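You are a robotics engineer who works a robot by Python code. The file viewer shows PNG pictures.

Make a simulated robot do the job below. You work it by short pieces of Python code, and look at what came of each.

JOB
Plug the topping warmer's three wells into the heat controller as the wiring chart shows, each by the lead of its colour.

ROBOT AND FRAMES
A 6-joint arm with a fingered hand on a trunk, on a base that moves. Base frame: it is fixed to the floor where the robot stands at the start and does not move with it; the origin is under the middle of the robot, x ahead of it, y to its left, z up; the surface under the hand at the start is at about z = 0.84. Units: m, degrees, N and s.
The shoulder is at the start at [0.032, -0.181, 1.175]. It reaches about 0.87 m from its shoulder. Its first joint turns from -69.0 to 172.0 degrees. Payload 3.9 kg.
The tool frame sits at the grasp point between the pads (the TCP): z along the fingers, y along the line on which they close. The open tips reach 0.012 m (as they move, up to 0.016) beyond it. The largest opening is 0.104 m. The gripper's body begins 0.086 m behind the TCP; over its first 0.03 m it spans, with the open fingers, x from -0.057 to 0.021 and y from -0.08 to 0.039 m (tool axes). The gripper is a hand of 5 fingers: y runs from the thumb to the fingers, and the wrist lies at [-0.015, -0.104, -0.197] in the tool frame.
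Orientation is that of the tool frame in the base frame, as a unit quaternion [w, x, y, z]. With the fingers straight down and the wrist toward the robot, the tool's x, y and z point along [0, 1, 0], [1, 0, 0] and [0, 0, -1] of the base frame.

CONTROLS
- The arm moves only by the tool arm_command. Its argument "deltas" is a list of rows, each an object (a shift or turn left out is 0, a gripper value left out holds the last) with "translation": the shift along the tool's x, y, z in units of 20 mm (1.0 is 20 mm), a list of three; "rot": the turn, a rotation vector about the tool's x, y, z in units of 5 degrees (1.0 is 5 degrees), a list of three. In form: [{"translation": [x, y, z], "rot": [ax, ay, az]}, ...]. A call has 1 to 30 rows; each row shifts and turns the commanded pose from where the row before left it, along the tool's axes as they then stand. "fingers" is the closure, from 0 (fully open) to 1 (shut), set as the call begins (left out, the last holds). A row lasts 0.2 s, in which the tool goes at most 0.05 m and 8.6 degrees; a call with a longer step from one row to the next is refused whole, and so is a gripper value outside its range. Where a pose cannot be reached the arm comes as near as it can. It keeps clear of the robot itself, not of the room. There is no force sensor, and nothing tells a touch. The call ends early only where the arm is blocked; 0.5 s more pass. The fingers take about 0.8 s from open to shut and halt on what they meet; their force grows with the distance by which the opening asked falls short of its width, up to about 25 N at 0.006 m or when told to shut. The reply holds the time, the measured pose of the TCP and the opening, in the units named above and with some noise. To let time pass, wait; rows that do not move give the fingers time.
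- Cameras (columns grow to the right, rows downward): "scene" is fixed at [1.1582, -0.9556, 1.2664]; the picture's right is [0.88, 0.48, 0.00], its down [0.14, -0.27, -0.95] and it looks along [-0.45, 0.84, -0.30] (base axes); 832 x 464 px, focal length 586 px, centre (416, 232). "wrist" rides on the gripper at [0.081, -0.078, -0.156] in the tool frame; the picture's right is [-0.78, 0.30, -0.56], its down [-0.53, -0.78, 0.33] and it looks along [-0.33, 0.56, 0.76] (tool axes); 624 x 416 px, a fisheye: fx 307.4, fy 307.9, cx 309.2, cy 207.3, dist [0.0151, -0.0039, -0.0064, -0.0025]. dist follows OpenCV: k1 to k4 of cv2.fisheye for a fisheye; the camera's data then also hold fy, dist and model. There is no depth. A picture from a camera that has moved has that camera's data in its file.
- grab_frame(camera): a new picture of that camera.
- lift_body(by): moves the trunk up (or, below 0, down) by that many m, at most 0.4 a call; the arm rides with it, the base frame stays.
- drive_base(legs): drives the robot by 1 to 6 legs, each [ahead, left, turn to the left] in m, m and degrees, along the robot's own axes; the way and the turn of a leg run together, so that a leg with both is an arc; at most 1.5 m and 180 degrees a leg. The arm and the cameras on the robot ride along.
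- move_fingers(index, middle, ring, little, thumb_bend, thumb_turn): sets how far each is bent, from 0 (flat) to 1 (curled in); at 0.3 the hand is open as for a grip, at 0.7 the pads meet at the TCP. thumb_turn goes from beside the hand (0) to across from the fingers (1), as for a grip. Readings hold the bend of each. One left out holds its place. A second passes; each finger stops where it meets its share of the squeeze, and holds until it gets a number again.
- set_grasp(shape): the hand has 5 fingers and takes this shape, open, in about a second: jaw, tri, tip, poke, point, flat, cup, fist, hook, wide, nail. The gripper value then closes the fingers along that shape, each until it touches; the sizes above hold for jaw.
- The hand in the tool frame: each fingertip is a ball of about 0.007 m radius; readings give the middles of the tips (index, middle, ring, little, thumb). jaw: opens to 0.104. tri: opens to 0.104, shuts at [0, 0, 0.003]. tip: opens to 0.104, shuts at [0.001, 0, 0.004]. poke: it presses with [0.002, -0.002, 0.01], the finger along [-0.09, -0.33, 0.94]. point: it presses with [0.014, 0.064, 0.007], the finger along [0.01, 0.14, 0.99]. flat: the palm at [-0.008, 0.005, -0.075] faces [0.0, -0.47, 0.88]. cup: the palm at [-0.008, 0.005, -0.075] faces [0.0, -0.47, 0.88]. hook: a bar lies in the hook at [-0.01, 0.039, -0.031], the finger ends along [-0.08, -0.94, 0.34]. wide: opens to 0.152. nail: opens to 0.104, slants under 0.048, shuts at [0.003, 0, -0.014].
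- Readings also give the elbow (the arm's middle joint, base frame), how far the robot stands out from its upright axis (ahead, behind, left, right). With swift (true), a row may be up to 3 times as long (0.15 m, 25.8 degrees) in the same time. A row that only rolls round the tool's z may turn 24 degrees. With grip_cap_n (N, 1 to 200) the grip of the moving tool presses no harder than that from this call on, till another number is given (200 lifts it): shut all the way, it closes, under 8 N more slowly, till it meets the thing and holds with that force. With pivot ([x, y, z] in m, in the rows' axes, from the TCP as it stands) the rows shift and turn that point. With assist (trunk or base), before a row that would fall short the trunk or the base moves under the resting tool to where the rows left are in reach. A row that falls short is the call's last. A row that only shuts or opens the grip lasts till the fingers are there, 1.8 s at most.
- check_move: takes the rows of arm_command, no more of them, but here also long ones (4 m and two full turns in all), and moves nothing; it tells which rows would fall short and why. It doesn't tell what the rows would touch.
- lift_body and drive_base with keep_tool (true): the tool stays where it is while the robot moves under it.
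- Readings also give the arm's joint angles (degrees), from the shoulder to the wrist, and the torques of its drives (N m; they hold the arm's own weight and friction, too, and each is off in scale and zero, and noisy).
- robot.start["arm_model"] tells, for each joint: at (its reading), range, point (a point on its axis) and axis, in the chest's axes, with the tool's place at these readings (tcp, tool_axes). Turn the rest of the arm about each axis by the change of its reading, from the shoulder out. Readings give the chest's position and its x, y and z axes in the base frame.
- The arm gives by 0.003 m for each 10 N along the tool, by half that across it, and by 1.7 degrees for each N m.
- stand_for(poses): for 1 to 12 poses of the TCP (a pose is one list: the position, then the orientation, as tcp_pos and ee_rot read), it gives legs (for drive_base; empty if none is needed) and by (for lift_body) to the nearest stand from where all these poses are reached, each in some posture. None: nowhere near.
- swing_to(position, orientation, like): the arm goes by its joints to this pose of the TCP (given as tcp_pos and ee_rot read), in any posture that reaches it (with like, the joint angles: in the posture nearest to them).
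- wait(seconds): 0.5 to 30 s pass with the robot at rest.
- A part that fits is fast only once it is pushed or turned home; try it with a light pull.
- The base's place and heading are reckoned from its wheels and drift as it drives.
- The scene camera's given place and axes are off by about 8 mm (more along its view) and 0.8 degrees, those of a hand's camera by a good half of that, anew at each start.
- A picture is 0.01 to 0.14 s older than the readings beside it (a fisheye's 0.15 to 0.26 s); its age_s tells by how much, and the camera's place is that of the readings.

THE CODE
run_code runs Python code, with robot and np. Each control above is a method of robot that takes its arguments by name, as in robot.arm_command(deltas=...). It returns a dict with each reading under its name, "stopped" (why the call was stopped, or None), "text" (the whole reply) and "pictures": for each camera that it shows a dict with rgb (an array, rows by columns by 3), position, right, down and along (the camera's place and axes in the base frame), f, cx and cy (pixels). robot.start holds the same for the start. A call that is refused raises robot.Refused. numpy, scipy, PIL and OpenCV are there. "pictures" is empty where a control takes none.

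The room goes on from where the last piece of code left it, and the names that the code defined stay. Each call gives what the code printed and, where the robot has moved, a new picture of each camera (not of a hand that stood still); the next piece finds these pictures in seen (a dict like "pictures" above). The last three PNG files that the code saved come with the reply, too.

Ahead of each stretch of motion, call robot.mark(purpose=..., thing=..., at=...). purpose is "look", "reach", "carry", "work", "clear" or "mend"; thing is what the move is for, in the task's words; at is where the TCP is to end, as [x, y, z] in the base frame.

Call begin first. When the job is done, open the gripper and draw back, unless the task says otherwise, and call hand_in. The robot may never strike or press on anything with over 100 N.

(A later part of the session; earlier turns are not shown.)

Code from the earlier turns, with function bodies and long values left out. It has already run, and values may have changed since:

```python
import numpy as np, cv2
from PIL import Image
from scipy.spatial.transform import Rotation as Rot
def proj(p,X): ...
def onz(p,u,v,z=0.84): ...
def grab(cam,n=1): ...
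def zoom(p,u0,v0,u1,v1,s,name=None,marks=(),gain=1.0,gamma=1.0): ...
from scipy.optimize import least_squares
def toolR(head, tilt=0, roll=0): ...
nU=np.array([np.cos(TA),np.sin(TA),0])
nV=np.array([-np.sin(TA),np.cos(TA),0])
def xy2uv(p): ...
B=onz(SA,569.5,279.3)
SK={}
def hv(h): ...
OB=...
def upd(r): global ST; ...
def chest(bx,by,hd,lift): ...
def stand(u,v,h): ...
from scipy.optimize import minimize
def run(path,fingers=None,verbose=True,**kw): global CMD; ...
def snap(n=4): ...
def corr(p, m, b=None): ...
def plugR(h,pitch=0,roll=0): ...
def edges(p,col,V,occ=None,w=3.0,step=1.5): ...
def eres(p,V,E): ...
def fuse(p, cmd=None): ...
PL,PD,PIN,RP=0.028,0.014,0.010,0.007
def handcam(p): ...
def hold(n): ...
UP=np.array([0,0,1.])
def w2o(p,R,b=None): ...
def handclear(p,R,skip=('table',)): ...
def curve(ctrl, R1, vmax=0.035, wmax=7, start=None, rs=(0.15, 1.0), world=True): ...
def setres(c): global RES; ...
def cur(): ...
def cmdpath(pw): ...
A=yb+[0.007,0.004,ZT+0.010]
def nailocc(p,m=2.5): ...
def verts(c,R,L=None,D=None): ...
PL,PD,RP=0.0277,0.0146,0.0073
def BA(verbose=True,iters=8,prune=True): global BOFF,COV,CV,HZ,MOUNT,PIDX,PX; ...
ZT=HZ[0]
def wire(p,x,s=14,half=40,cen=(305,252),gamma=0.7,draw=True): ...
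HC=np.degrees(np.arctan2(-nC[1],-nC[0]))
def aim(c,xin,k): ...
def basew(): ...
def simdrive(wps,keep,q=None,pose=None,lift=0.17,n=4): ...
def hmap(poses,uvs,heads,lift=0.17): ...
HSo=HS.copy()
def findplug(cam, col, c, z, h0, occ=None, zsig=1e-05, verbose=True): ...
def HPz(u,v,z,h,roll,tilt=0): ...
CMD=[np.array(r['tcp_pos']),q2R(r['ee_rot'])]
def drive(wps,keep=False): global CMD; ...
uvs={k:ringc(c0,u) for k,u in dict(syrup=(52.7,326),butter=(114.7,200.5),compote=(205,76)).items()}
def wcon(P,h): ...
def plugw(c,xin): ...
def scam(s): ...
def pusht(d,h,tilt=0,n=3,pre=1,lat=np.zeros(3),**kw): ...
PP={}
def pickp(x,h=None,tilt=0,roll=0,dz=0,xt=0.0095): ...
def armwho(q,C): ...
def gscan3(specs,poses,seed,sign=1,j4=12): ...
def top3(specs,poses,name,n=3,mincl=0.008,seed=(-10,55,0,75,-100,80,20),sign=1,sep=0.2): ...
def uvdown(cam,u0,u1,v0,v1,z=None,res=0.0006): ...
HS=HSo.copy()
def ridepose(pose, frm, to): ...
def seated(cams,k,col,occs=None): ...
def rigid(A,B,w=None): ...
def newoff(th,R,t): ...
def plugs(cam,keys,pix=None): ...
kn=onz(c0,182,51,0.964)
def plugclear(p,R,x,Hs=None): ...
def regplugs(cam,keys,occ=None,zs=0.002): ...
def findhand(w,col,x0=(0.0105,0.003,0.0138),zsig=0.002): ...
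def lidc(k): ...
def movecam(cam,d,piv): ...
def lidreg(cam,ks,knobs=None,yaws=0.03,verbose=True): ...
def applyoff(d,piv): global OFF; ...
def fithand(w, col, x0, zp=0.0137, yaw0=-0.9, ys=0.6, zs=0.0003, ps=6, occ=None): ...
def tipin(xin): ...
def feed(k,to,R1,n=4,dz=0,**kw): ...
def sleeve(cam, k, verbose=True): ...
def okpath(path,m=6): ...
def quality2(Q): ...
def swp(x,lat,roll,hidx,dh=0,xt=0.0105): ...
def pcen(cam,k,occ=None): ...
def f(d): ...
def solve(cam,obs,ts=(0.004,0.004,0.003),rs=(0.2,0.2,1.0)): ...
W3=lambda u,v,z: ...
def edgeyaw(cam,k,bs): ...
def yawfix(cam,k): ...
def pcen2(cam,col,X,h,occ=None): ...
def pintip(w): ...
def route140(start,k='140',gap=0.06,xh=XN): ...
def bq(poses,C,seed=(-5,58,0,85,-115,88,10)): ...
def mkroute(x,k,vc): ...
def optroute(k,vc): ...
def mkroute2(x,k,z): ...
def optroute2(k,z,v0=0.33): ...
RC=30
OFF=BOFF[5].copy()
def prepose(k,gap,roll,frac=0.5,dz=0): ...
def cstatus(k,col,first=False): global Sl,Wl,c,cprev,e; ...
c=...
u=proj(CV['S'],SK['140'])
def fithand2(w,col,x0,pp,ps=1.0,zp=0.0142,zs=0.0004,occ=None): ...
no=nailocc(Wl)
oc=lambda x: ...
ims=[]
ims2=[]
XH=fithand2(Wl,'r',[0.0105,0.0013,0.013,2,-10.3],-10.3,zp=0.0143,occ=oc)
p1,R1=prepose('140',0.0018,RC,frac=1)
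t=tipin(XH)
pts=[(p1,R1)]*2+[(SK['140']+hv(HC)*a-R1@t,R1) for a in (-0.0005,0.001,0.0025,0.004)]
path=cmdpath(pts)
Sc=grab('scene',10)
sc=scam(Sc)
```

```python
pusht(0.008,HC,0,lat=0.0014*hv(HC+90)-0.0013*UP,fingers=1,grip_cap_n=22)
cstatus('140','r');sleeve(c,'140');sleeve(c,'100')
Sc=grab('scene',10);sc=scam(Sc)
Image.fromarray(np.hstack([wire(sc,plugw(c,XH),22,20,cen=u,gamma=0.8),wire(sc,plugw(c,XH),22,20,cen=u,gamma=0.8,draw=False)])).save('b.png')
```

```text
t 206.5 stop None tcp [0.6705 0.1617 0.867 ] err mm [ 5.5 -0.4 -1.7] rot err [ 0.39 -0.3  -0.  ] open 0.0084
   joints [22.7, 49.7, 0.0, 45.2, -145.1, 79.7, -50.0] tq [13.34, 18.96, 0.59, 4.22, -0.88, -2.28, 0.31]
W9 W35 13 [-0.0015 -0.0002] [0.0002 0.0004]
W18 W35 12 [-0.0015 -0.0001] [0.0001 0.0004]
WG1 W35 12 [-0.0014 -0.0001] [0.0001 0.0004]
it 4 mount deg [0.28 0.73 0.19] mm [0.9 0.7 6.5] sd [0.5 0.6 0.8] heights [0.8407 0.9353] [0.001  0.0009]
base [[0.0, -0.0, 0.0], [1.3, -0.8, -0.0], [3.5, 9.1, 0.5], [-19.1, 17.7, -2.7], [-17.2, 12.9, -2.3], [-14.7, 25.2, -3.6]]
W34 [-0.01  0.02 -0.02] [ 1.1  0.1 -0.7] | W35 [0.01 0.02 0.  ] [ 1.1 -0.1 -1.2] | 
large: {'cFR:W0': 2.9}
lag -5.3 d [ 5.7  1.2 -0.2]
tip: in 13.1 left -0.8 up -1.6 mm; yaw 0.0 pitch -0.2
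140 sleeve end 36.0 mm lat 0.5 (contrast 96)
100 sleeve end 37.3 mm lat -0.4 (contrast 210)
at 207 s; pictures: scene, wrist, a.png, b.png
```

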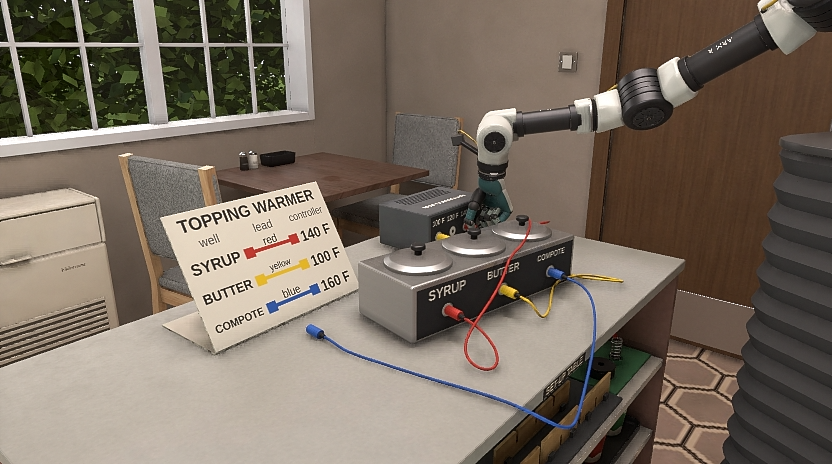

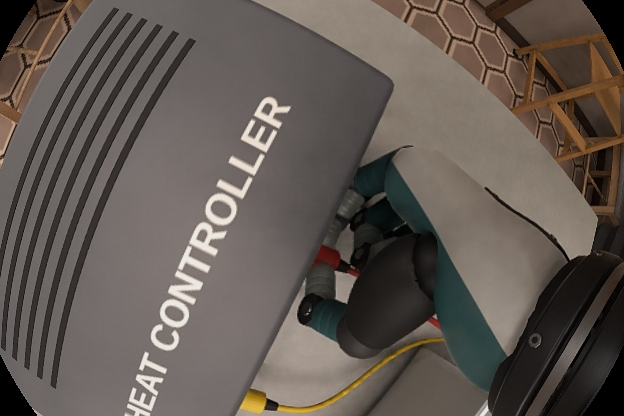

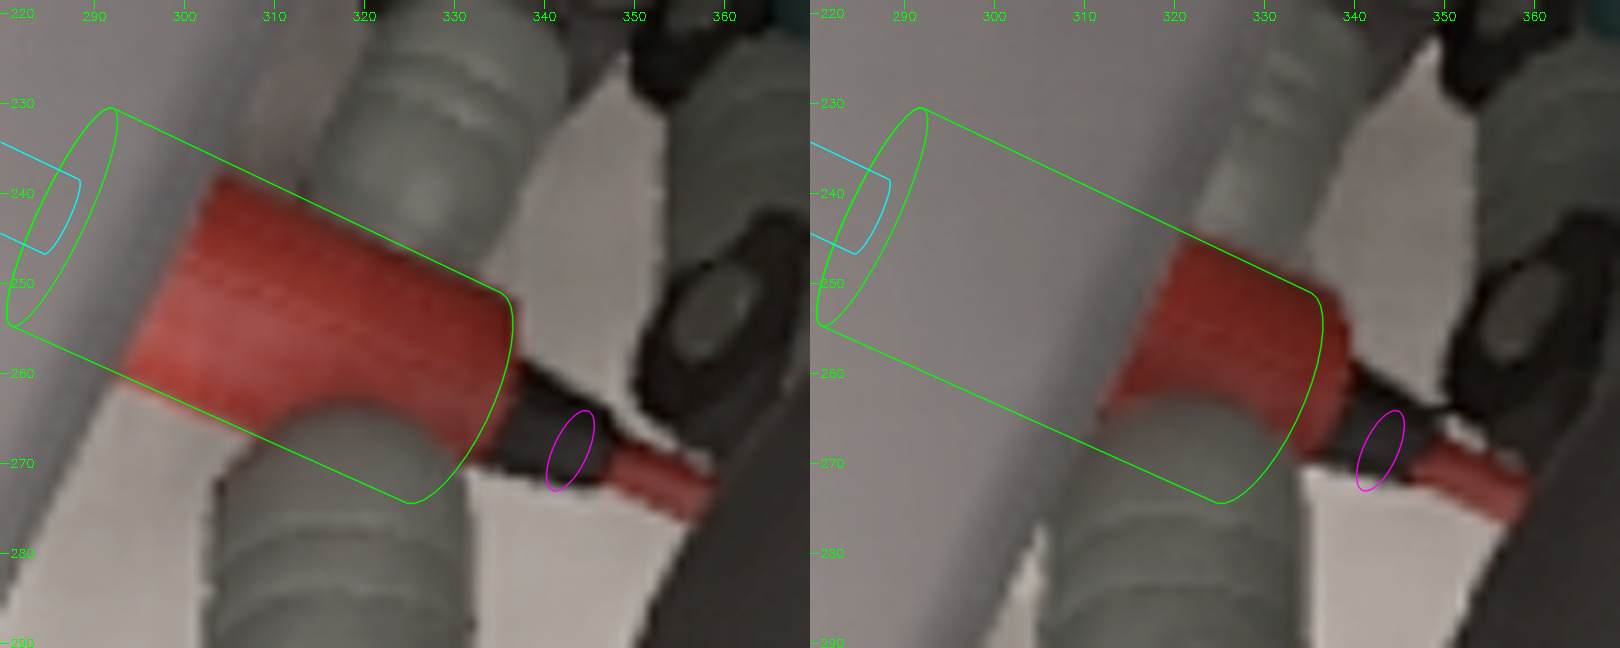

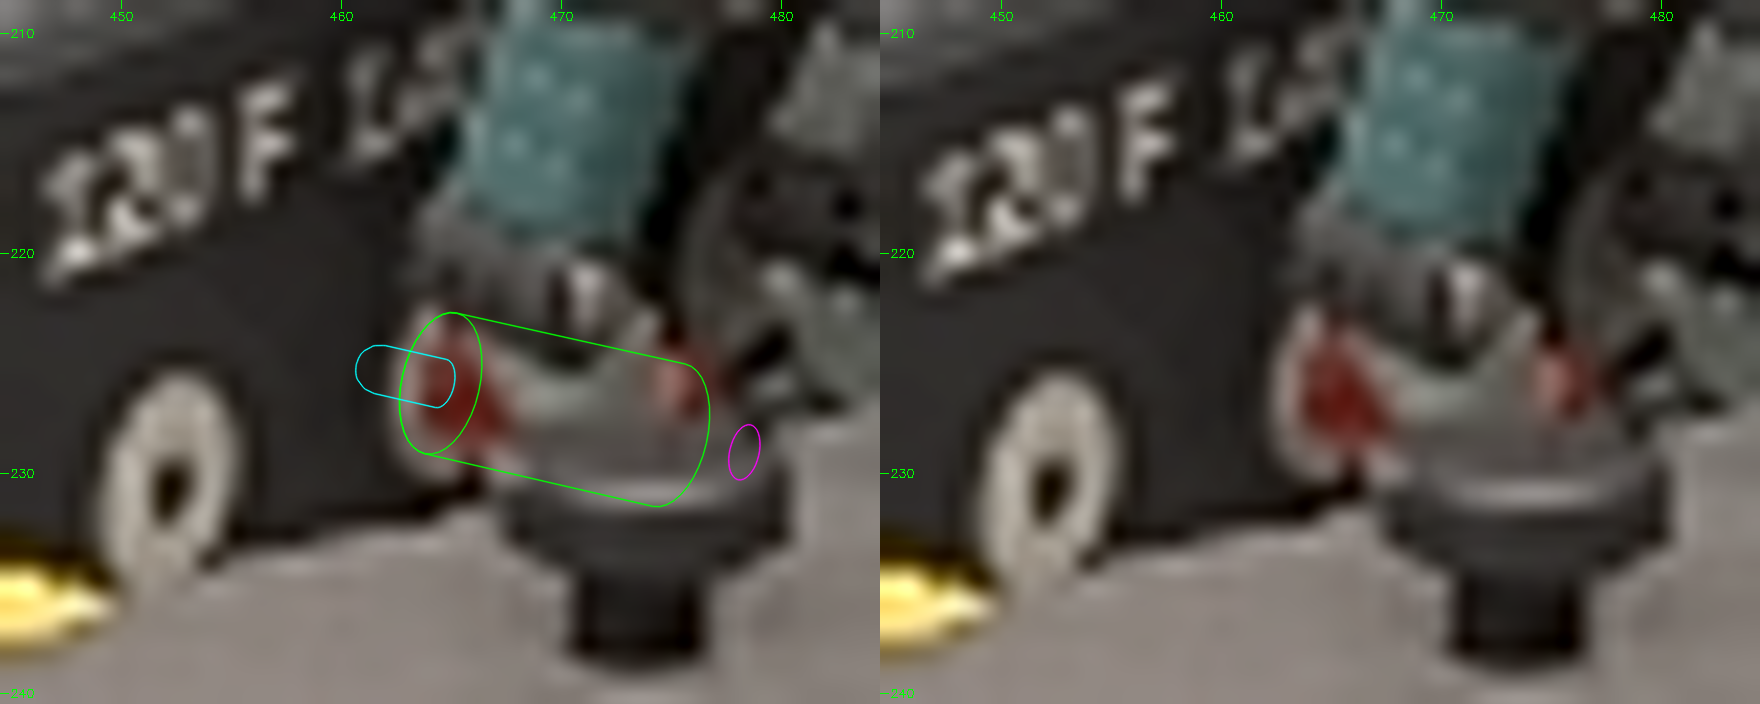

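```python
pusht(0.0015,HC,0,n=1,pre=0,fingers=1,grip_cap_n=22)
cstatus('140','r');sleeve(c,'140')
robot.mark(purpose='work',thing='light pull on the red plug in the 140 F socket',at=[float(x) for x in cur()[0]-0.012*hv(HC)])
pusht(-0.0125,HC,0,n=3,pre=0,fingers=1,grip_cap_n=10)
cstatus('140','r');sleeve(c,'140');sleeve(c,'100')
Sc=grab('scene',10);sc=scam(Sc)
Image.fromarray(np.hstack([wire(sc,plugw(c,XH),22,20,cen=u,gamma=0.8),wire(sc,plugw(c,XH),22,20,cen=u,gamma=0.8,draw=False)])).save('b.png')
```

```text
t 207.1 stop None tcp [0.6701 0.1616 0.8668] err mm [ 6.6 -0.7 -1.9] rot err [ 0.39 -0.3  -0.  ] open 0.0087
   joints [23.1, 49.6, 0.0, 44.7, -145.3, 79.6, -50.2] tq [13.67, 19.55, 0.61, 4.47, -1.14, -2.86, 0.22]
W9 W36 13 [-0.0013  0.0002] [0.0001 0.0002]
W18 W36 12 [-0.0013  0.0003] [0.     0.0002]
WG1 W36 12 [-0.0013  0.0003] [0.0001 0.0003]
it 4 mount deg [0.3  0.72 0.19] mm [0.8 0.7 6.6] sd [0.5 0.6 0.8] heights [0.8407 0.9353] [0.001  0.0009]
base [[0.0, -0.0, 0.0], [1.2, -0.8, -0.0], [3.4, 9.0, 0.5], [-19.2, 17.7, -2.7], [-17.3, 13.0, -2.3], [-14.7, 25.2, -3.6]]
W35 [ 0.01  0.02 -0.  ] [ 1.  -0.1 -1.1] | W36 [0.02 0.02 0.  ] [ 1.  -0.4 -0.7] | 
large: {'cFR:W0': 2.9}
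lag -6.0 d [6.3 0.7 0.2]
tip: in 13.8 left -0.4 up -1.2 mm; yaw 0.0 pitch -0.2
140 sleeve end 36.9 mm lat 0.2 (contrast 109)
t 208.1 stop None tcp [0.6719 0.1595 0.8661] err mm [-4.  -1.2 -2.6] rot err [0.46 0.12 0.24] open 0.0085
   joints [20.6, 50.2, 0.0, 48.7, -144.3, 80.5, -48.0] tq [8.81, 11.61, 0.11, 3.9, 1.19, 0.97, -0.16]
W9 W37 14 [ 0.0025 -0.0004] [0.0001 0.0001]
W18 W37 13 [ 0.0025 -0.0004] [0.0001 0.0001]
WG1 W37 13 [ 0.0025 -0.0004] [0.0001 0.0001]
it 4 mount deg [0.31 0.71 0.18] mm [0.7 0.7 6.6] sd [0.5 0.6 0.8] heights [0.8407 0.9353] [0.001  0.0009]
base [[0.0, -0.0, 0.0], [1.2, -0.8, -0.0], [3.4, 9.0, 0.5], [-19.3, 17.7, -2.7], [-17.4, 13.0, -2.3], [-15.0, 25.2, -3.6]]
W36 [0.02 0.02 0.02] [ 1.3 -0.4 -0.6] | W37 [-0.04  0.02 -0.12] [-2.3  0.1 -0.1] | 
large: {'cFR:W0': 2.9}
lag 4.3 d [-4.   2.1  0.8]
tip: in 11.8 left 0.2 up -0.4 mm; yaw 0.1 pitch 0.2
140 sleeve end 37.2 mm lat -1.6 (contrast 130)
100 sleeve end 37.7 mm lat -0.4 (contrast 243)
at 208 s; pictures: scene, wrist, a.png, b.png
```

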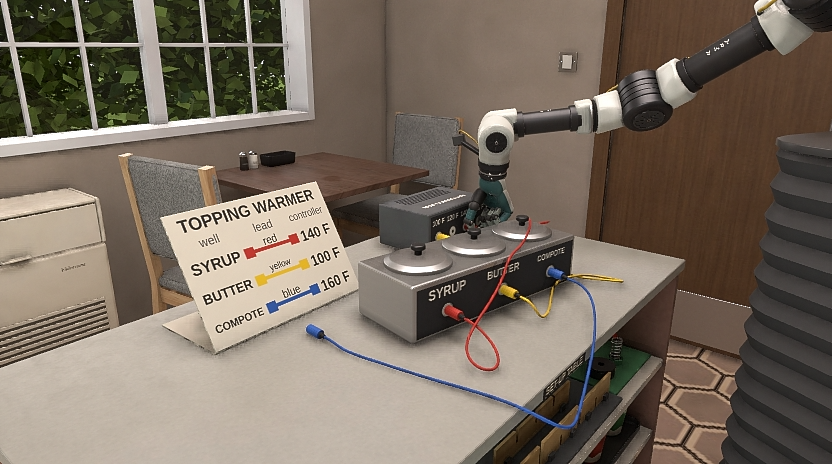

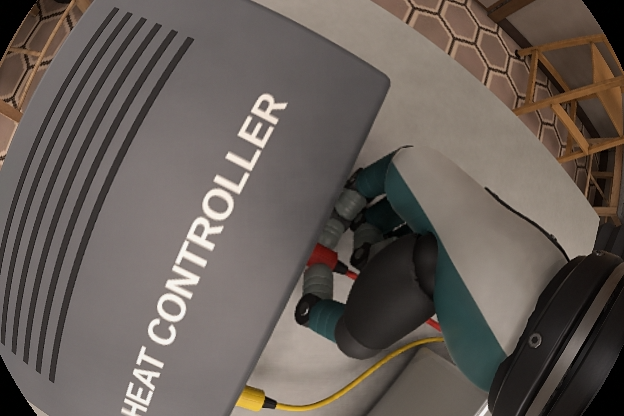

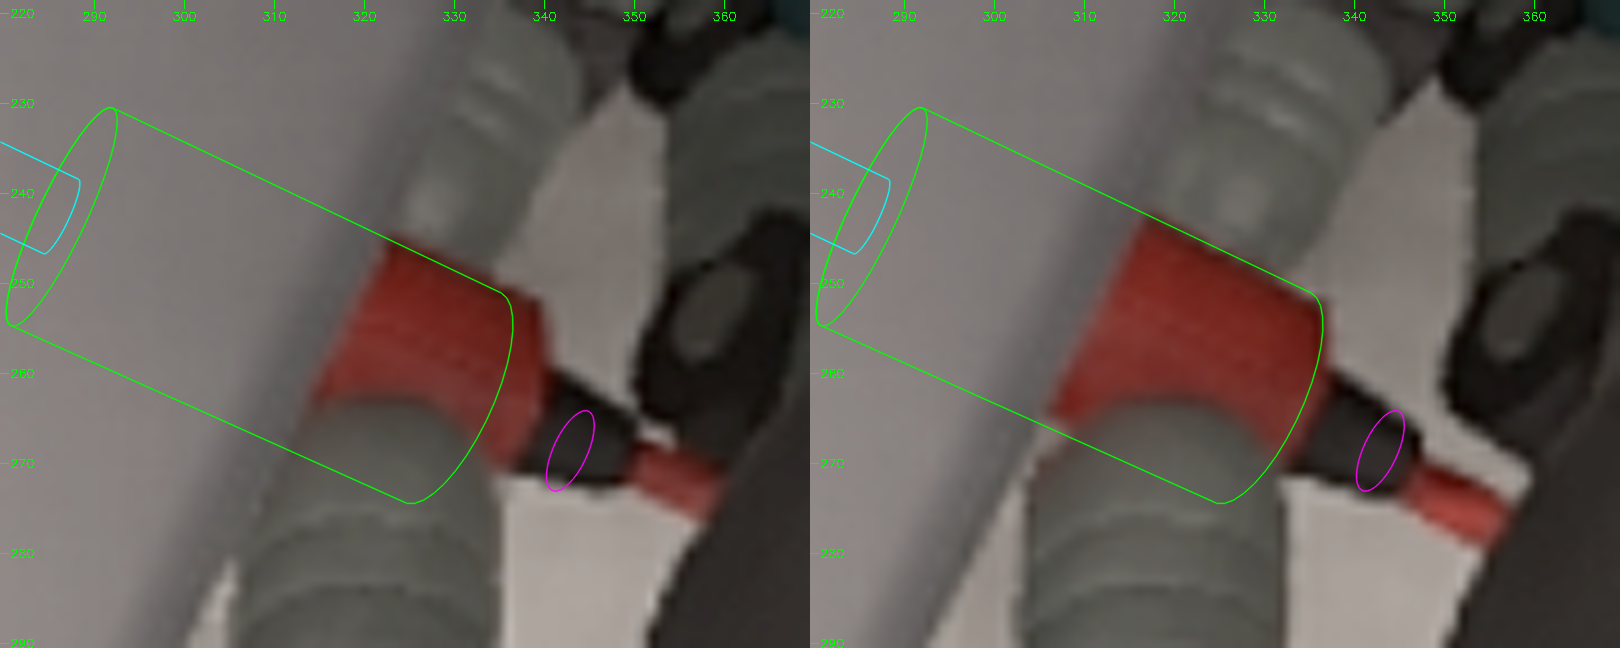

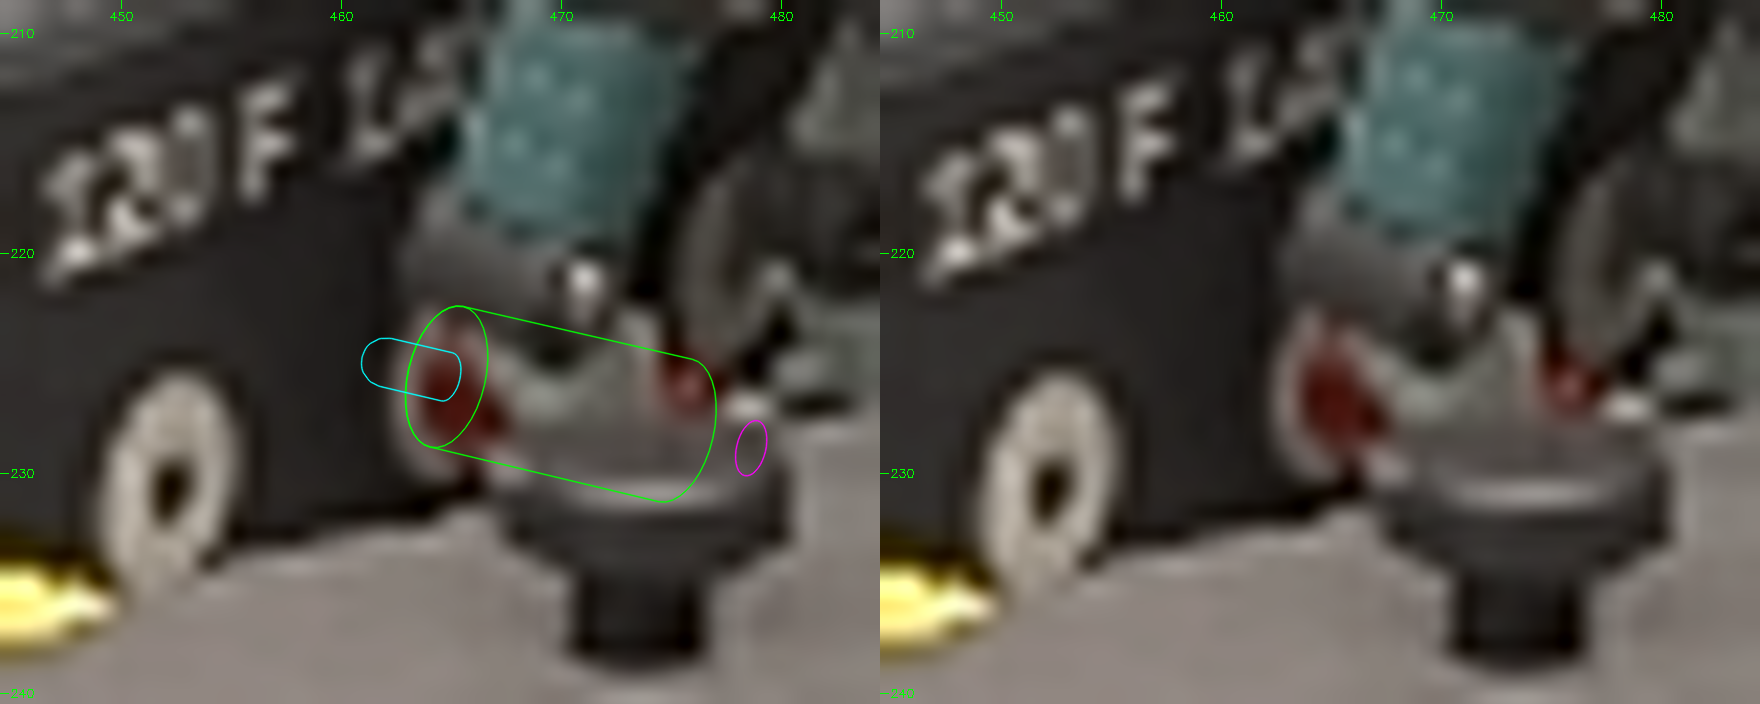

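```python
print(OB);print(PP)
xb1=findplug(sc,'b',W3(0.265,-0.19,ZT+0.0073),ZT+0.0073,155,None);print(xb1,xy2uv(xb1[:2]))
Image.fromarray(wire(sc,xb1,12,30,cen=(318,333))).save('a.png')
```

```text
{'table': (array([ 0.6937, -0.1666,  0.42  ]), array([[ 0.9799,  0.1994,  0.    ],
       [-0.1994,  0.9799,  0.    ],
       [ 0.    , -0.    ,  1.    ]]), array([0.297 , 0.56  , 0.4205])), 'warmer': (array([ 0.7791, -0.0694,  0.8875]), array([[ 0.9327,  0.3608,  0.    ],
       [-0.3608,  0.9327,  0.    ],
       [ 0.    , -0.    ,  1.    ]]), array([0.07 , 0.193, 0.047])), 'ctrl': (array([0.5711, 0.1871, 0.888 ]), array([[ 0.983 ,  0.1835,  0.    ],
       [-0.1835,  0.983 ,  0.    ],
       [ 0.    , -0.    ,  1.    ]]), array([0.07  , 0.11  , 0.0475])), 'chart': (array([ 0.53 , -0.283,  0.938]), array([[ 0.9207,  0.18  , -0.3443],
       [-0.1686,  0.983 ,  0.063 ],
       [ 0.3502,  0.    ,  0.9367]]), array([0.004, 0.148, 0.106])), 'lid0': (array([ 0.734, -0.186,  0.94 ]), array([[ 0.9327,  0.3608,  0.    ],
       [-0.3608,  0.9327,  0.    ],
       [ 0.    , -0.    ,  1.    ]]), array([0.05 , 0.05 , 0.008])), 'knob0': (array([ 0.734, -0.186,  0.955]), array([[ 0.9327,  0.3608,  0.    ],
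       [-0.3608,  0.9327,  0.    ],
       [ 0.    , -0.    ,  1.    ]]), array([0.012, 0.012, 0.011])), 'lid1': (array([ 0.7791, -0.0694,  0.94  ]), array([[ 0.9327,  0.3608,  0.    ],
       [-0.3608,  0.9327,  0.    ],
       [ 0.    , -0.    ,  1.    ]]), array([0.05 , 0.05 , 0.008])), 'knob1': (array([ 0.7791, -0.0694,  0.955 ]), array([[ 0.9327,  0.3608,  0.    ],
       [-0.3608,  0.9327,  0.    ],
       [ 0.    , -0.    ,  1.    ]]), array([0.012, 0.012, 0.011])), 'lid2': (array([0.8243, 0.0472, 0.94  ]), array([[ 0.9327,  0.3608,  0.    ],
       [-0.3608,  0.9327,  0.    ],
       [ 0.    , -0.    ,  1.    ]]), array([0.05 , 0.05 , 0.008])), 'knob2': (array([0.8243, 0.0472, 0.955 ]), array([[ 0.9327,  0.3608,  0.    ],
       [-0.3608,  0.9327,  0.    ],
       [ 0.    , -0.    ,  1.    ]]), array([0.012, 0.012, 0.011]))}
{'blue2': array([ 0.6845, -0.3103,  0.8482, 99.1715, -0.    , -0.    ,  0.0277,
        0.0146]), 'blue1': array([  0.6291,  -0.3212,   0.8482, 122.9517,   0.    ,  -0.    ,
         0.0277,   0.0146]), 'redA': array([ 0.7524, -0.3208,  0.8482, 22.3133,  0.0001, -0.    ,  0.0277,
        0.0146]), 'redB': array([ 0.7693, -0.3558,  0.8482, 30.3318,  0.    , -0.    ,  0.0277,
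        0.0146])}
fit [  0.6277  -0.3166   0.848  162.7559  -0.0001  -0.       0.0277   0.0146] sd [0.0004 0.0003 0.     1.3557 0.01   0.01   0.     0.    ] [(33, 0.14)]
[  0.6277  -0.3166   0.848  162.7559  -0.0001  -0.       0.0277   0.0146] [ 0.2622 -0.1851]
at 208 s; pictures: a.png
```

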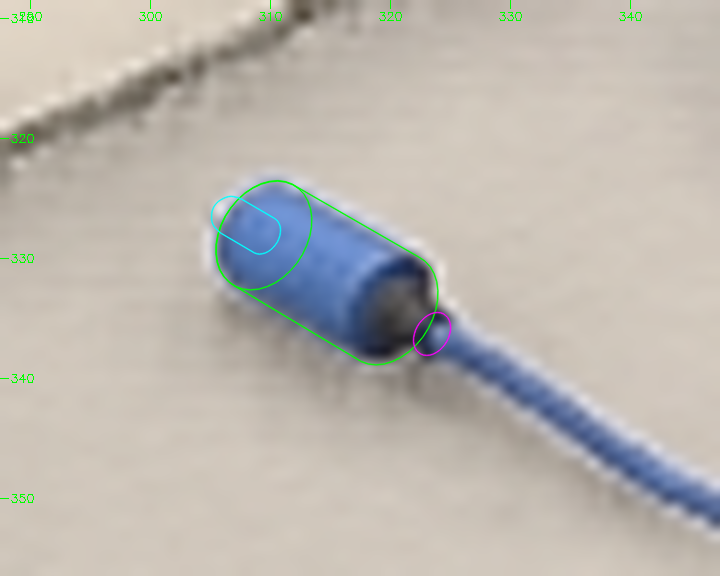

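```python
PP['blue1']=xb1
specs=[(u_,v_,h_,l_) for u_ in(0.915,0.95) for v_ in np.arange(-0.5,0.31,0.05) for h_ in np.arange(-200,-90,5.) for l_ in(0.17,0.12,0.07)]
print(len(specs))
for h,t,r_ in[(163,10,0),(163,10,2),(153,10,2),(163,15,2),(153,15,2),(163,5,2)]:
    P=pickp(xb1,h,t,r_,xt=0.0105);top3(specs,[P,(P[0]+0.05*UP,P[1])],'h%d t%d r%d'%(h,t,r_),n=2)
```

```text
2244
h163 t10 r0 hand 0.046 chart 19
   u0.915 v-0.30 h-125 l0.17 [25. 25.] chart 21 0.092 [ -16.   63.   66. -139.   89.  -31.]
   u0.950 v-0.10 h-105 l0.17 [24. 22.] chart 21 0.092 [  -5.   61.   45. -138.   91.  -31.]
h163 t10 r2 hand 0.046 warmer 9
   u0.950 v-0.25 h-120 l0.17 [26. 26.] chart 21 0.097 [ -11.   62.   56. -138.   87.  -35.]
   u0.915 v-0.00 h-95 l0.17 [24. 23.] chart 21 0.088 [  -9.   62.   45. -129.   91.  -23.]
h153 t10 r2 hand 0.036 chart 19
   u0.915 v-0.35 h-130 l0.17 [25. 25.] chart 21 0.082 [ -11.   61.   60. -139.   89.  -32.]
   u0.915 v-0.10 h-105 l0.17 [21. 21.] chart 21 0.071 [ -10.   61.   51. -129.   94.  -18.]
h163 t15 r2 hand 0.046 warmer 9
   u0.950 v-0.15 h-110 l0.17 [27. 26.] chart 21 0.105 [ -12.   62.   55. -137.   88.  -24.]
   u0.915 v-0.35 h-130 l0.17 [23. 24.] chart 21 0.108 [ -19.   64.   69. -141.   83.  -28.]
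h153 t15 r2 hand 0.047 warmer 9
   u0.915 v-0.30 h-125 l0.17 [25. 25.] chart 21 0.089 [ -14.   61.   64. -139.   90.  -21.]
   u0.950 v-0.50 h-135 l0.17 [26. 23.] chart 21 0.108 [ -14.   64.   45. -138.   72.  -43.]
h163 t5 r2 hand 0.032 chart 19
   u0.950 v-0.25 h-120 l0.17 [27. 25.] chart 21 0.086 [  -7.   61.   51. -137.   88.  -41.]
   u0.915 v-0.50 h-140 l0.17 [26. 24.] chart 21 0.099 [ -13.   64.   53. -138.   76.  -56.]
at 208 s; pictures: none, as the robot has not moved
```

```python
HS[:11]=HSo[:11]
Pb=pickp(xb1,163,11,2,xt=0.0105);B0=tuple(basew());print(B0)
hmap([Pb,(Pb[0]+0.03*UP,Pb[1]),(Pb[0]+0.16*UP,Pb[1])],[(0.925,v_) for v_ in(-0.15,-0.2,-0.25,-0.3)],np.arange(-135,-104,3))
p0,R0=cur();print(np.r_[xy2uv(p0),p0[2]])
for SB in[(0.925,-0.2,-116),(0.925,-0.25,-121),(0.925,-0.27,-123)]:
    for dv,rl in[(0,2),(-0.05,12)]:
        Hb=(Pb[0]+0.175*UP+dv*nV+0.015*nU,toolR(163,11,rl));Hr=ridepose(Hb,B0,SB)
        a=p0+0.003*hv(HC);path=cmdpath(curve([a-0.05*R0[:,2],a-0.05*R0[:,2]+0.06*UP+0.01*nU,Hr[0]-0.01*UP-0.06*nV,Hr[0]],Hr[1],0.035,7,start=(a,R0),rs=(0.2,1)))
        print(SB,dv,rl,np.r_[xy2uv(Hr[0]),Hr[0][2]].round(3));okpath(path)
```

```text
(np.float64(0.9208562878583921), np.float64(0.43358718665286333), np.float64(-126.55962855632407))
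           -135 -132 -129 -126 -123 -120 -117 -114 -111 -108 -105
 0.93 -0.15    .    .    .    .    .    4    .    .    .    .    . [  -5.   75.   78. -128.  110.  -24.]
 0.93 -0.20    .    .    .    3   10    .    .    .    .    .    . [ -17.   83.   80. -117.  101.  -21.]
 0.93 -0.25    .    2    8    .    .    .    .    .    .    .    . [ -10.   79.   81. -126.  104.  -27.]
 0.93 -0.30    4    4    .    .    .    .    .    .    .    .    . [ -24.   89.   81. -113.   92.  -25.]
[0.2033 0.3155 0.8662]
(0.925, -0.2, -116) 0 2 [0.294 0.564 1.009]
n 12 margin 13 arm 0.136 ik 0.1140 hand 0.018 ctrl #2 at row 0 end [-53. 111.  86. -82.  72.   0.]
quality [23, 28, 29, 25, 22, 21, 7, 2, 17, 15, 13, 13] | would fall short: row 8, 9, 10, 11, 12 (row 8: the arm can't take that pose from this posture; short by 0.022 m and 3.0 degrees; no clear posture reac
(0.925, -0.2, -116) -0.05 12 [0.285 0.515 1.009]
n 10 margin -4 arm 0.136 ik 0.0958 hand 0.018 ctrl #2 at row 0 end [  -1.   69.   83. -124.  119.  -11.]
quality [23, 28, 28, 25, 23, 7, 3, -1, -3, -4] | would fall short: row 7, 8, 9, 10 (row 7: the arm can't take that pose from this posture; short by 0.027 m and 3.0 degrees; no clear posture reaches t
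(0.925, -0.25, -121) 0 2 [0.29  0.559 1.009]
n 11 margin 22 arm 0.137 ik 0.0968 hand 0.018 ctrl #2 at row 0 end [-39. 102.  89. -93.  86.  -5.]
quality [23, 29, 28, 24, 22, 15, 0, 13, 15, 15, 15] | would fall short: row 7, 8, 9, 10, 11 (row 7: the arm can't take that pose from this posture; short by 0.012 m and 2.0 degrees; no clear posture reach
(0.925, -0.25, -121) -0.05 12 [0.285 0.509 1.009]
n 10 margin 22 arm 0.136 ik 0.1023 hand 0.018 ctrl #2 at row 0 end [-44. 108.  89. -86.  71.  -2.]
quality [23, 28, 28, 25, 23, 7, 3, 24, 23, 22] | would fall short: row 7, 8, 9, 10 (row 7: the arm can't take that pose from this posture; short by 0.027 m and 3.0 degrees; no clear posture reaches t
(0.925, -0.27, -123) 0 2 [0.287 0.557 1.009]
n 11 margin 11 arm 0.136 ik 0.0981 hand 0.018 ctrl #2 at row 0 end [-40. 103.  89. -93.  84.  -5.]
quality [23, 29, 28, 24, 22, 15, 16, 11, 17, 17, 17] | would fall short: row 7, 8, 9, 10, 11 (row 7: the arm can't take that pose from this posture; short by 0.011 m and 1.0 degrees; no clear posture reach
(0.925, -0.27, -123) -0.05 12 [0.284 0.507 1.009]
n 10 margin -1 arm 0.136 ik 0.1126 hand 0.018 ctrl #2 at row 0 end [  -1.   70.   90. -124.  115.  -13.]
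quality [23, 28, 28, 25, 24, 7, 3, -1, 1, 0] | would fall short: row 7, 8, 9, 10 (row 7: the arm can't take that pose from this posture; short by 0.024 m and 2.0 degrees; no clear posture reaches t
at 208 s; pictures: scene, wrist
```

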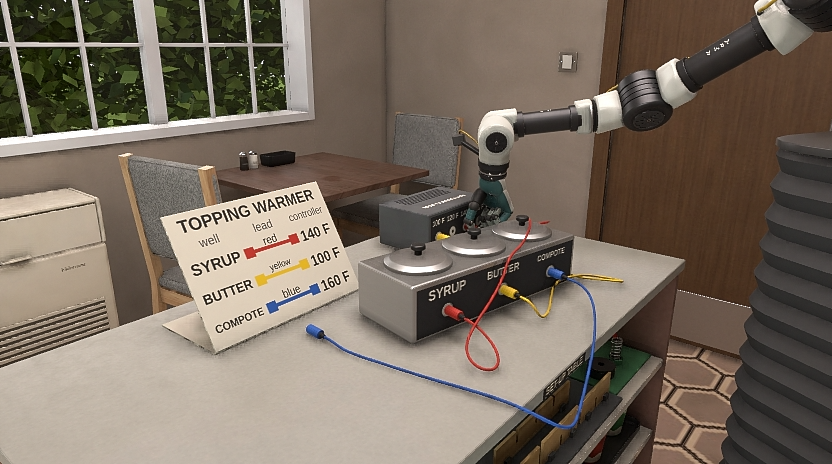

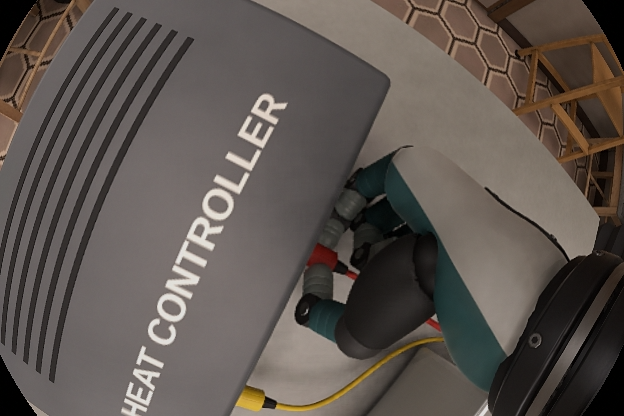

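```python
a=p0+0.003*hv(HC)
def mkb(x):
    SB=(0.925,x[0],x[1]);Hr=HPz(*x[2:8]);Hb=ridepose(Hr,SB,B0)
    hov=(Pb[0]+0.028*UP,Pb[1])
    p1=curve([a-0.045*R0[:,2],a-0.045*R0[:,2]+0.06*UP+0.01*nU,Hr[0]],Hr[1],0.035,7,start=(a,R0),rs=(0.25,1))
    p2=curve([hov[0]+0.06*UP,hov[0]],hov[1],0.035,7,start=Hb,rs=(0,0.9))
    ride=[ridepose(Hr,(0.925,B0[1]+s*(SB[1]-B0[1]),B0[2]+s*(SB[2]-B0[2])),B0) for s in np.linspace(0,1,16)]
    return SB,Hr,Hb,p1,p2+[Pb],ride
def cst(x):
    SB,Hr,Hb,p1,p2,ride=mkb(x)
    m=np.r_[bq(p1,chest(*stand(*B0),0.17),(5,55,0,60,-125,88,-20))[0],bq(p2,chest(*stand(*SB),0.17),(-10,60,0,65,-130,88,-20))[0]]
    cl=min(handclear(*p)[0] for p in ride+p2)
    return np.log(np.exp(-m/2).sum())*2+(max(0,0.04-cl)/0.004)**2+np.linalg.norm(Hb[0]-Pb[0])*15+np.linalg.norm(Hr[0]-a)*15
x0=np.array([-0.25,-122,0.26,0.40,1.0,160,25,10])
s=minimize(cst,x0,method='Nelder-Mead',options=dict(maxfev=450,initial_simplex=x0+np.vstack([np.zeros(8),np.diag([0.04,3,0.02,0.03,0.015,8,5,4])])))
print(s.x.round(3),s.fun);SB,Hr,Hb,p1,p2,ride=mkb(s.x);XB=s.x
print(bq(p1,chest(*stand(*B0),0.17),(5,55,0,60,-125,88,-20))[0].round(),bq(p2,chest(*stand(*SB),0.17),(-10,60,0,65,-130,88,-20))[0].round())
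print([(round(h[0],3),h[1]) for h in [handclear(*p) for p in ride+p2]]);print(np.r_[xy2uv(Hb[0]),Hb[0][2]])
okpath(cmdpath(p1))
```

```text
[  -0.178 -116.309    0.203    0.385    0.966  181.667   13.963   14.132] -10.865311588969638
[21. 26. 26. 23. 20. 21. 22.] [24. 28. 22. 20. 22. 24. 21. 20. 21. 22.]
[(np.float64(0.04), 'ctrl'), (np.float64(0.04), 'ctrl'), (np.float64(0.04), 'ctrl'), (np.float64(0.04), 'ctrl'), (np.float64(0.04), 'ctrl'), (np.float64(0.047), 'ctrl'), (np.float64(0.059), 'warmer'), (np.float64(0.055), 'warmer'), (np.float64(0.05), 'lid0'), (np.float64(0.044), 'lid0'), (np.float64(0.04), 'lid0'), (np.float64(0.049), 'chart'), (np.float64(0.05), 'chart'), (np.float64(0.05), 'chart'), (np.float64(0.051), 'chart'), (np.float64(0.052), 'chart'), (np.float64(0.054), 'chart'), (np.float64(0.058), 'chart'), (np.float64(0.064), 'chart'), (np.float64(0.07), 'chart'), (np.float64(0.074), 'chart'), (np.float64(0.068), 'warmer'), (np.float64(0.052), 'warmer'), (np.float64(0.044), 'warmer'), (np.float64(0.043), 'warmer'), (np.float64(0.043), 'warmer')]
[ 0.2273 -0.3533  0.9656]
n 7 margin 20 arm 0.136 ik 0.0000 hand 0.018 ctrl #2 at row 0 end [   6.   67.   73. -140.   93.  -48.]
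quality [23, 27, 26, 23, 20, 20, 22] | every row is in reach
at 208 s; pictures: scene, wrist
```

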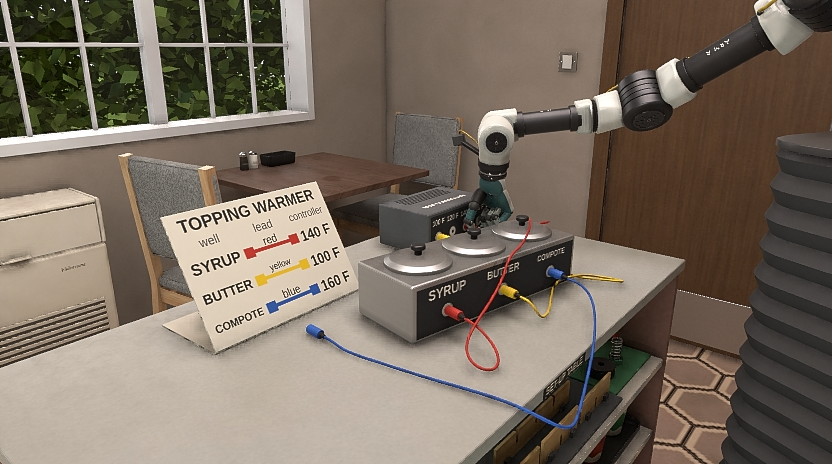

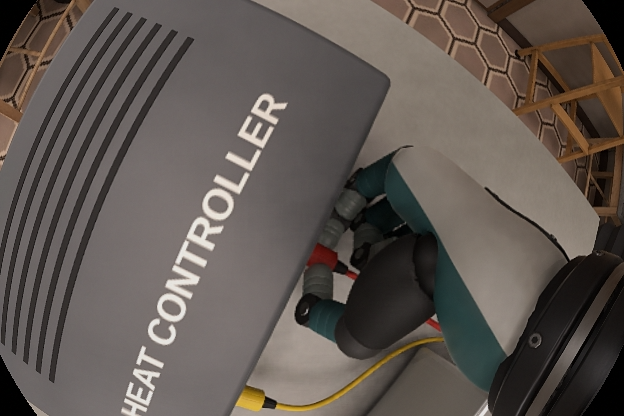

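```python
def cst(x):
    SB,Hr,Hb,p1,p2,ride=mkb(x)
    m=np.r_[bq(p1,chest(*stand(*B0),0.17),(5,55,0,60,-125,88,-20))[0],bq(p2,chest(*stand(*SB),0.17),(-10,60,0,65,-130,88,-20))[0]]
    cl=min(handclear(*p)[0] for p in ride+p2[:-3])
    return np.log(np.exp(-np.minimum(m,18)/2).sum())*2+(max(0,0.045-cl)/0.004)**2+np.linalg.norm((Hb[0]-Pb[0])[:2])*70+np.linalg.norm(Hr[0]-a)*15+(max(0,0.975-x[4])/0.005)**2
x0=np.array([-0.16,-118,0.2,0.47,0.975,178,5,14])
s=minimize(cst,x0,method='Nelder-Mead',options=dict(maxfev=600,initial_simplex=x0+np.vstack([np.zeros(8),np.diag([0.04,3,0.02,0.03,0.015,8,5,4])])))
print(s.x.round(3),s.fun);SB,Hr,Hb,p1,p2,ride=mkb(s.x);XB=s.x
print(bq(p1,chest(*stand(*B0),0.17),(5,55,0,60,-125,88,-20))[0].round(),bq(p2,chest(*stand(*SB),0.17),(-10,60,0,65,-130,88,-20))[0].round())
print([(float(round(h[0],3)),h[1]) for h in [handclear(*p) for p in ride+p2]]);print(np.r_[xy2uv(Hb[0]),Hb[0][2]])
okpath(cmdpath(p1))
```

```text
[  -0.17  -118.838    0.232    0.472    0.975  180.186    0.733   17.739] -4.398024586944844
[22. 27. 24. 20. 17. 15. 17. 22. 16.] [16. 21. 20. 17. 15. 16. 16. 15.]
[(0.089, 'ctrl'), (0.078, 'ctrl'), (0.07, 'ctrl'), (0.07, 'ctrl'), (0.069, 'ctrl'), (0.066, 'warmer'), (0.061, 'lid2'), (0.057, 'lid2'), (0.053, 'lid1'), (0.05, 'lid1'), (0.048, 'lid1'), (0.045, 'lid0'), (0.045, 'lid0'), (0.048, 'lid0'), (0.073, 'chart'), (0.073, 'chart'), (0.075, 'chart'), (0.077, 'warmer'), (0.067, 'warmer'), (0.053, 'warmer'), (0.045, 'warmer'), (0.043, 'warmer'), (0.043, 'warmer'), (0.043, 'warmer')]
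[ 0.2374 -0.2243  0.9747]
n 9 margin 14 arm 0.137 ik 0.0000 hand 0.018 ctrl #2 at row 0 end [ -24.   87.   86. -126.   87.  -26.]
quality [23, 28, 25, 20, 16, 14, 17, 18, 11] | every row is in reach
at 208 s; pictures: scene, wrist
```

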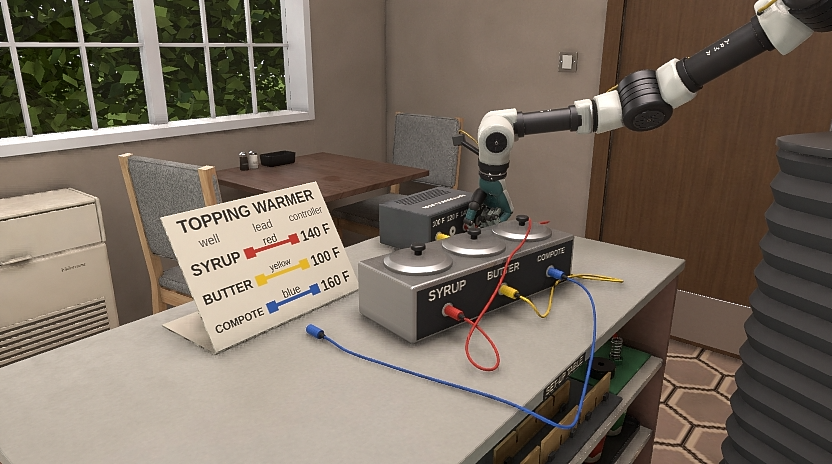

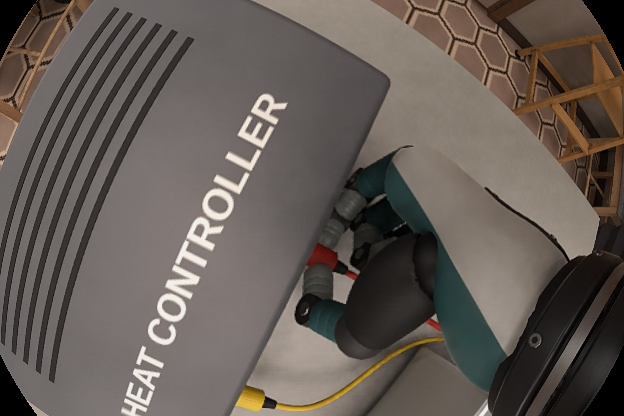

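```python
XB[3]=0.467;a=p0.copy();SB,Hr,Hb,p1,p2,ride=mkb(XB)
pre=[(a-0.006*R0[:,2],R0)]
path=hold(2)+cmdpath(pre+p1)
if okpath(path):
    robot.mark(purpose='clear',thing='red plug in the 140 F socket',at=[float(x) for x in w2o(*Hr)[0]])
    run(path,fingers=0.75,grip_cap_n=200)
    Sl=grab('scene',8);sc=scam(Sl);zoom(sc,400,160,620,320,5,'a.png',gamma=0.8)
```

```text
n 12 margin 13 arm 0.125 ik 0.0000 hand 0.019 ctrl #2 at row 0 end [ -20.   84.   86. -130.   90.  -28.]
quality [21, 21, 22, 23, 28, 25, 20, 16, 13, 16, 20, 15] | every row is in reach
t 212.2 stop None tcp [0.7262 0.3042 0.9749] err mm [ 0.7 -2.6 -2.3] rot err [ 0.27 -0.33 -0.07] open 0.0273
   joints [-17.3, 81.4, 0.0, 86.0, -132.4, 92.6, -30.0] tq [6.16, 15.43, 0.51, 0.18, 0.04, 0.51, -0.01]
at 212 s; pictures: scene, wrist, a.png
```

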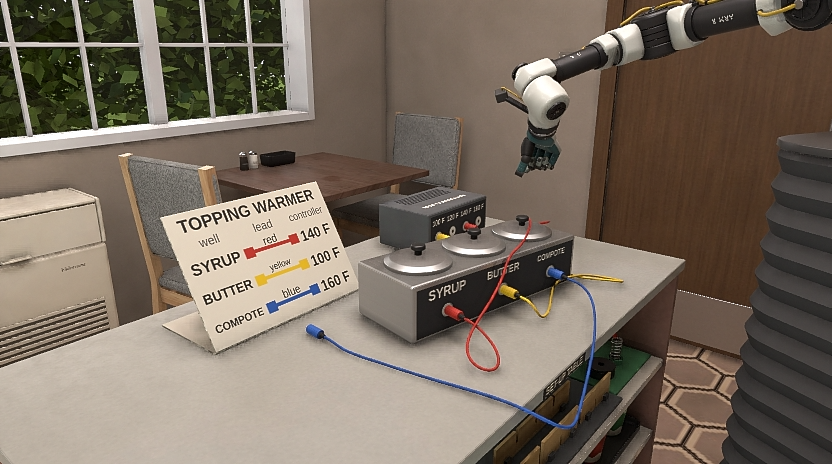

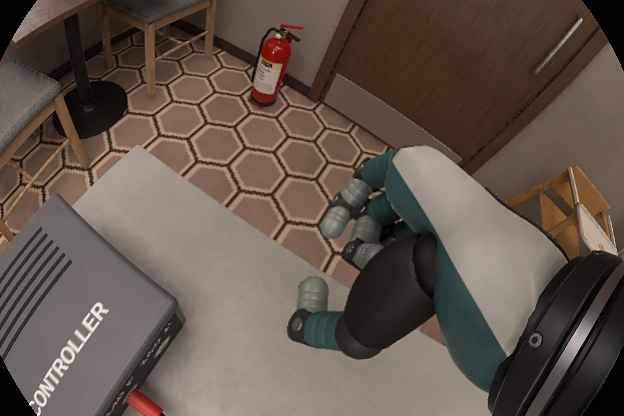

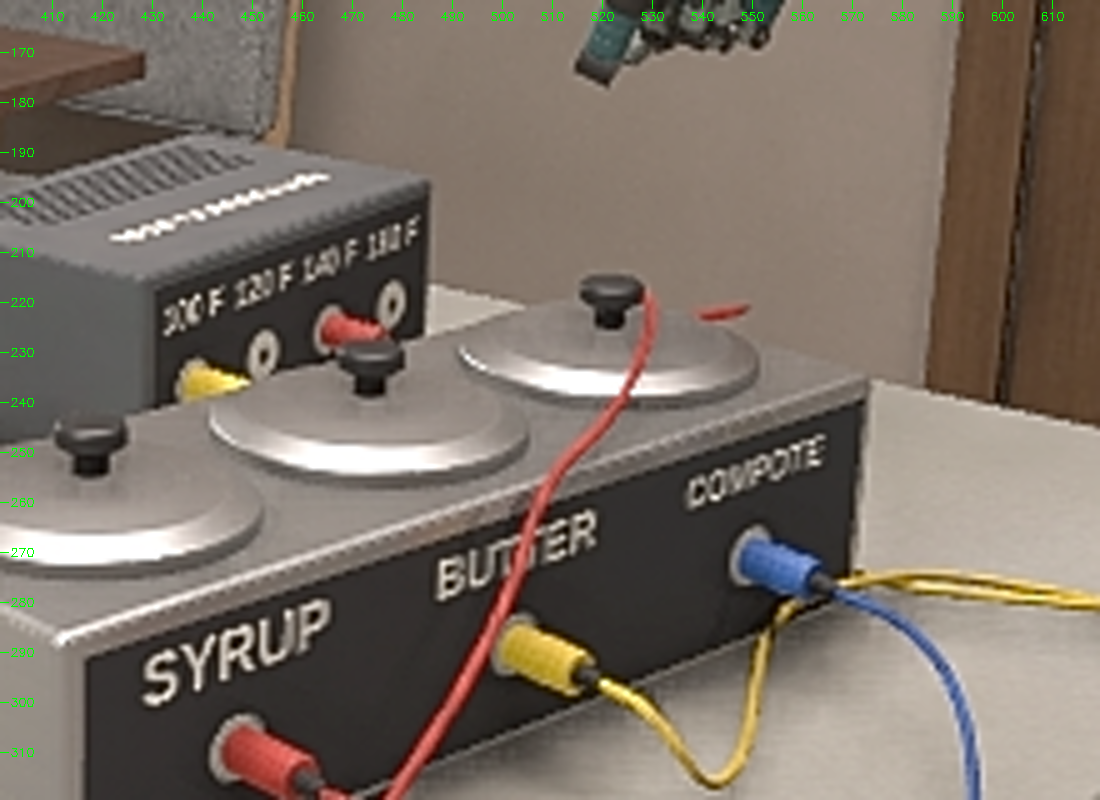

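```python
B0=tuple(basew());SB=(0.925,-0.17,-118.8)
simdrive([B0,SB],False,n=6)
robot.mark(purpose='reach',thing='free blue plug',at=[float(x) for x in w2o(*ridepose(cur(),SB,B0))[0]])
drive([SB])
Wl,Sl=snap(6) if False else (grab('wrist',6),grab('scene',6))
```

```text
base [0.92 0.33] -125 gap 0.319 hand [0.234 0.349 0.979] h 181 [ -17.   81.   86. -132.   93.  -30.] m 22 e 0.000 arm 0.16 hand 0.072
base [0.91 0.23] -124 gap 0.316 hand [0.231 0.233 0.979] h 183 [ -17.   81.   86. -132.   93.  -30.] m 22 e 0.000 arm 0.16 hand 0.069
base [0.91 0.13] -123 gap 0.316 hand [0.231 0.117 0.979] h 184 [ -17.   81.   86. -132.   93.  -30.] m 22 e 0.000 arm 0.16 hand 0.061
base [0.91 0.03] -121 gap 0.318 hand [0.233 0.001 0.979] h 185 [ -17.   81.   86. -132.   93.  -30.] m 22 e 0.000 arm 0.16 hand 0.052
base [ 0.92 -0.07] -120 gap 0.322 hand [ 0.238 -0.115  0.979] h 187 [ -17.   81.   86. -132.   93.  -30.] m 22 e 0.000 arm 0.19 hand 0.050
base [ 0.92 -0.17] -119 gap 0.328 hand [ 0.245 -0.231  0.979] h 188 [ -17.   81.   86. -132.   93.  -30.] m 22 e 0.000 arm 0.19 hand 0.082
[[0.562, 0.222, 7.76]]
t 216.2 stopped None tcp [0.6335, -0.3822, 0.975] q [-0.15, -0.098, 0.984, -0.017] open 0.0273
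 joints [-17.3, 81.5, 0.0, 85.9, -132.4, 92.5, -30.1] base [1.3197, -0.4168, -115.6] trunk [-0.452, 0.005]
base [   0.9216   -0.166  -119.1596] hand [ 0.2363 -0.2281]
at 216 s; pictures: scene, wrist
```

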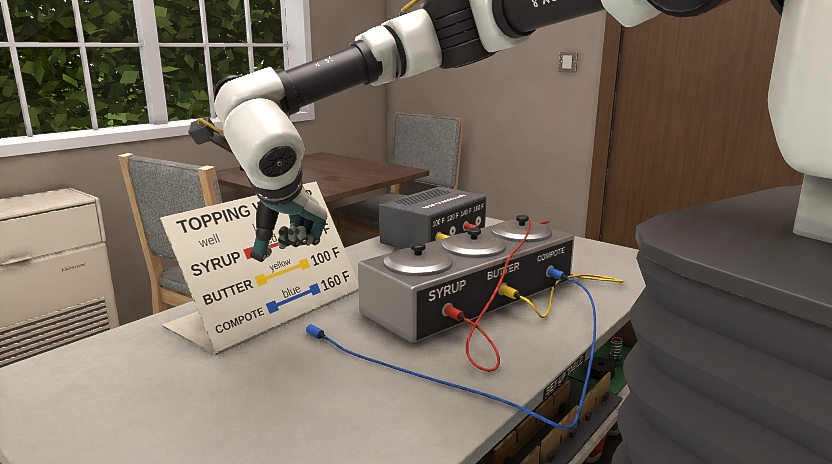

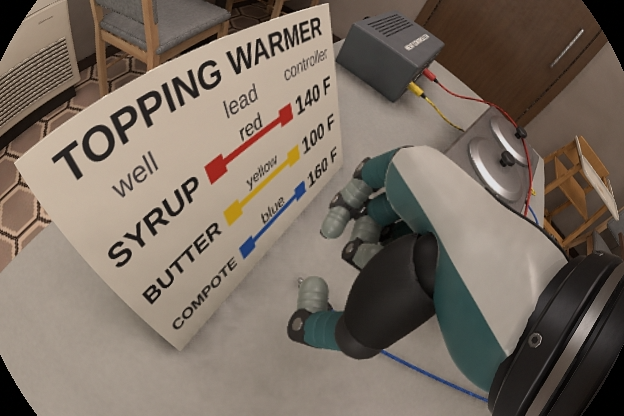

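```python
Wl['st']=ST;Sl['st']=ST;c=corr(fuse(Wl,CMD),MOUNT,OFF);sc=scam(Sl)
kn=[np.r_[lidc(k)[:2],0.962] for k in range(3)]
pts={'k1':kn[1],'k2':kn[2],'y':SK['100']-0.0138*hv(HC),'r':SK['140']-0.0138*hv(HC),'pin':xb1[:3]+hv(xb1[3])*(PL/2+PIN-0.002),'cBL':onz(sc,216.5,352,ZT),'cBR':onz(sc,359,291,ZT)}
uvs={k:proj(c,X) for k,X in pts.items()};print(uvs)
A=zoom(Wl,395,55,555,175,6,marks=list(uvs.values()),gamma=0.7);B=zoom(Wl,160,250,320,370,6,marks=list(uvs.values()),gamma=0.7)
Image.fromarray(np.hstack([A,B])).save('a.png')
zoom(sc,190,270,380,370,7,'b.png',marks=[(216.5,352),(359,291)])
```

```text
Traceback (most recent call last):
  File "code181", line 2, in <module>
    kn=[np.r_[lidc(k)[:2],0.962] for k in range(3)]
              ~~~~^^^
  File "code122", line 1, in lidc
    def lidc(k): return SK[k]+LID['a']*nW+LID['b']*dW
                        ~~^^^
KeyError: 0
at 216 s; pictures: none, as the robot has not moved
```

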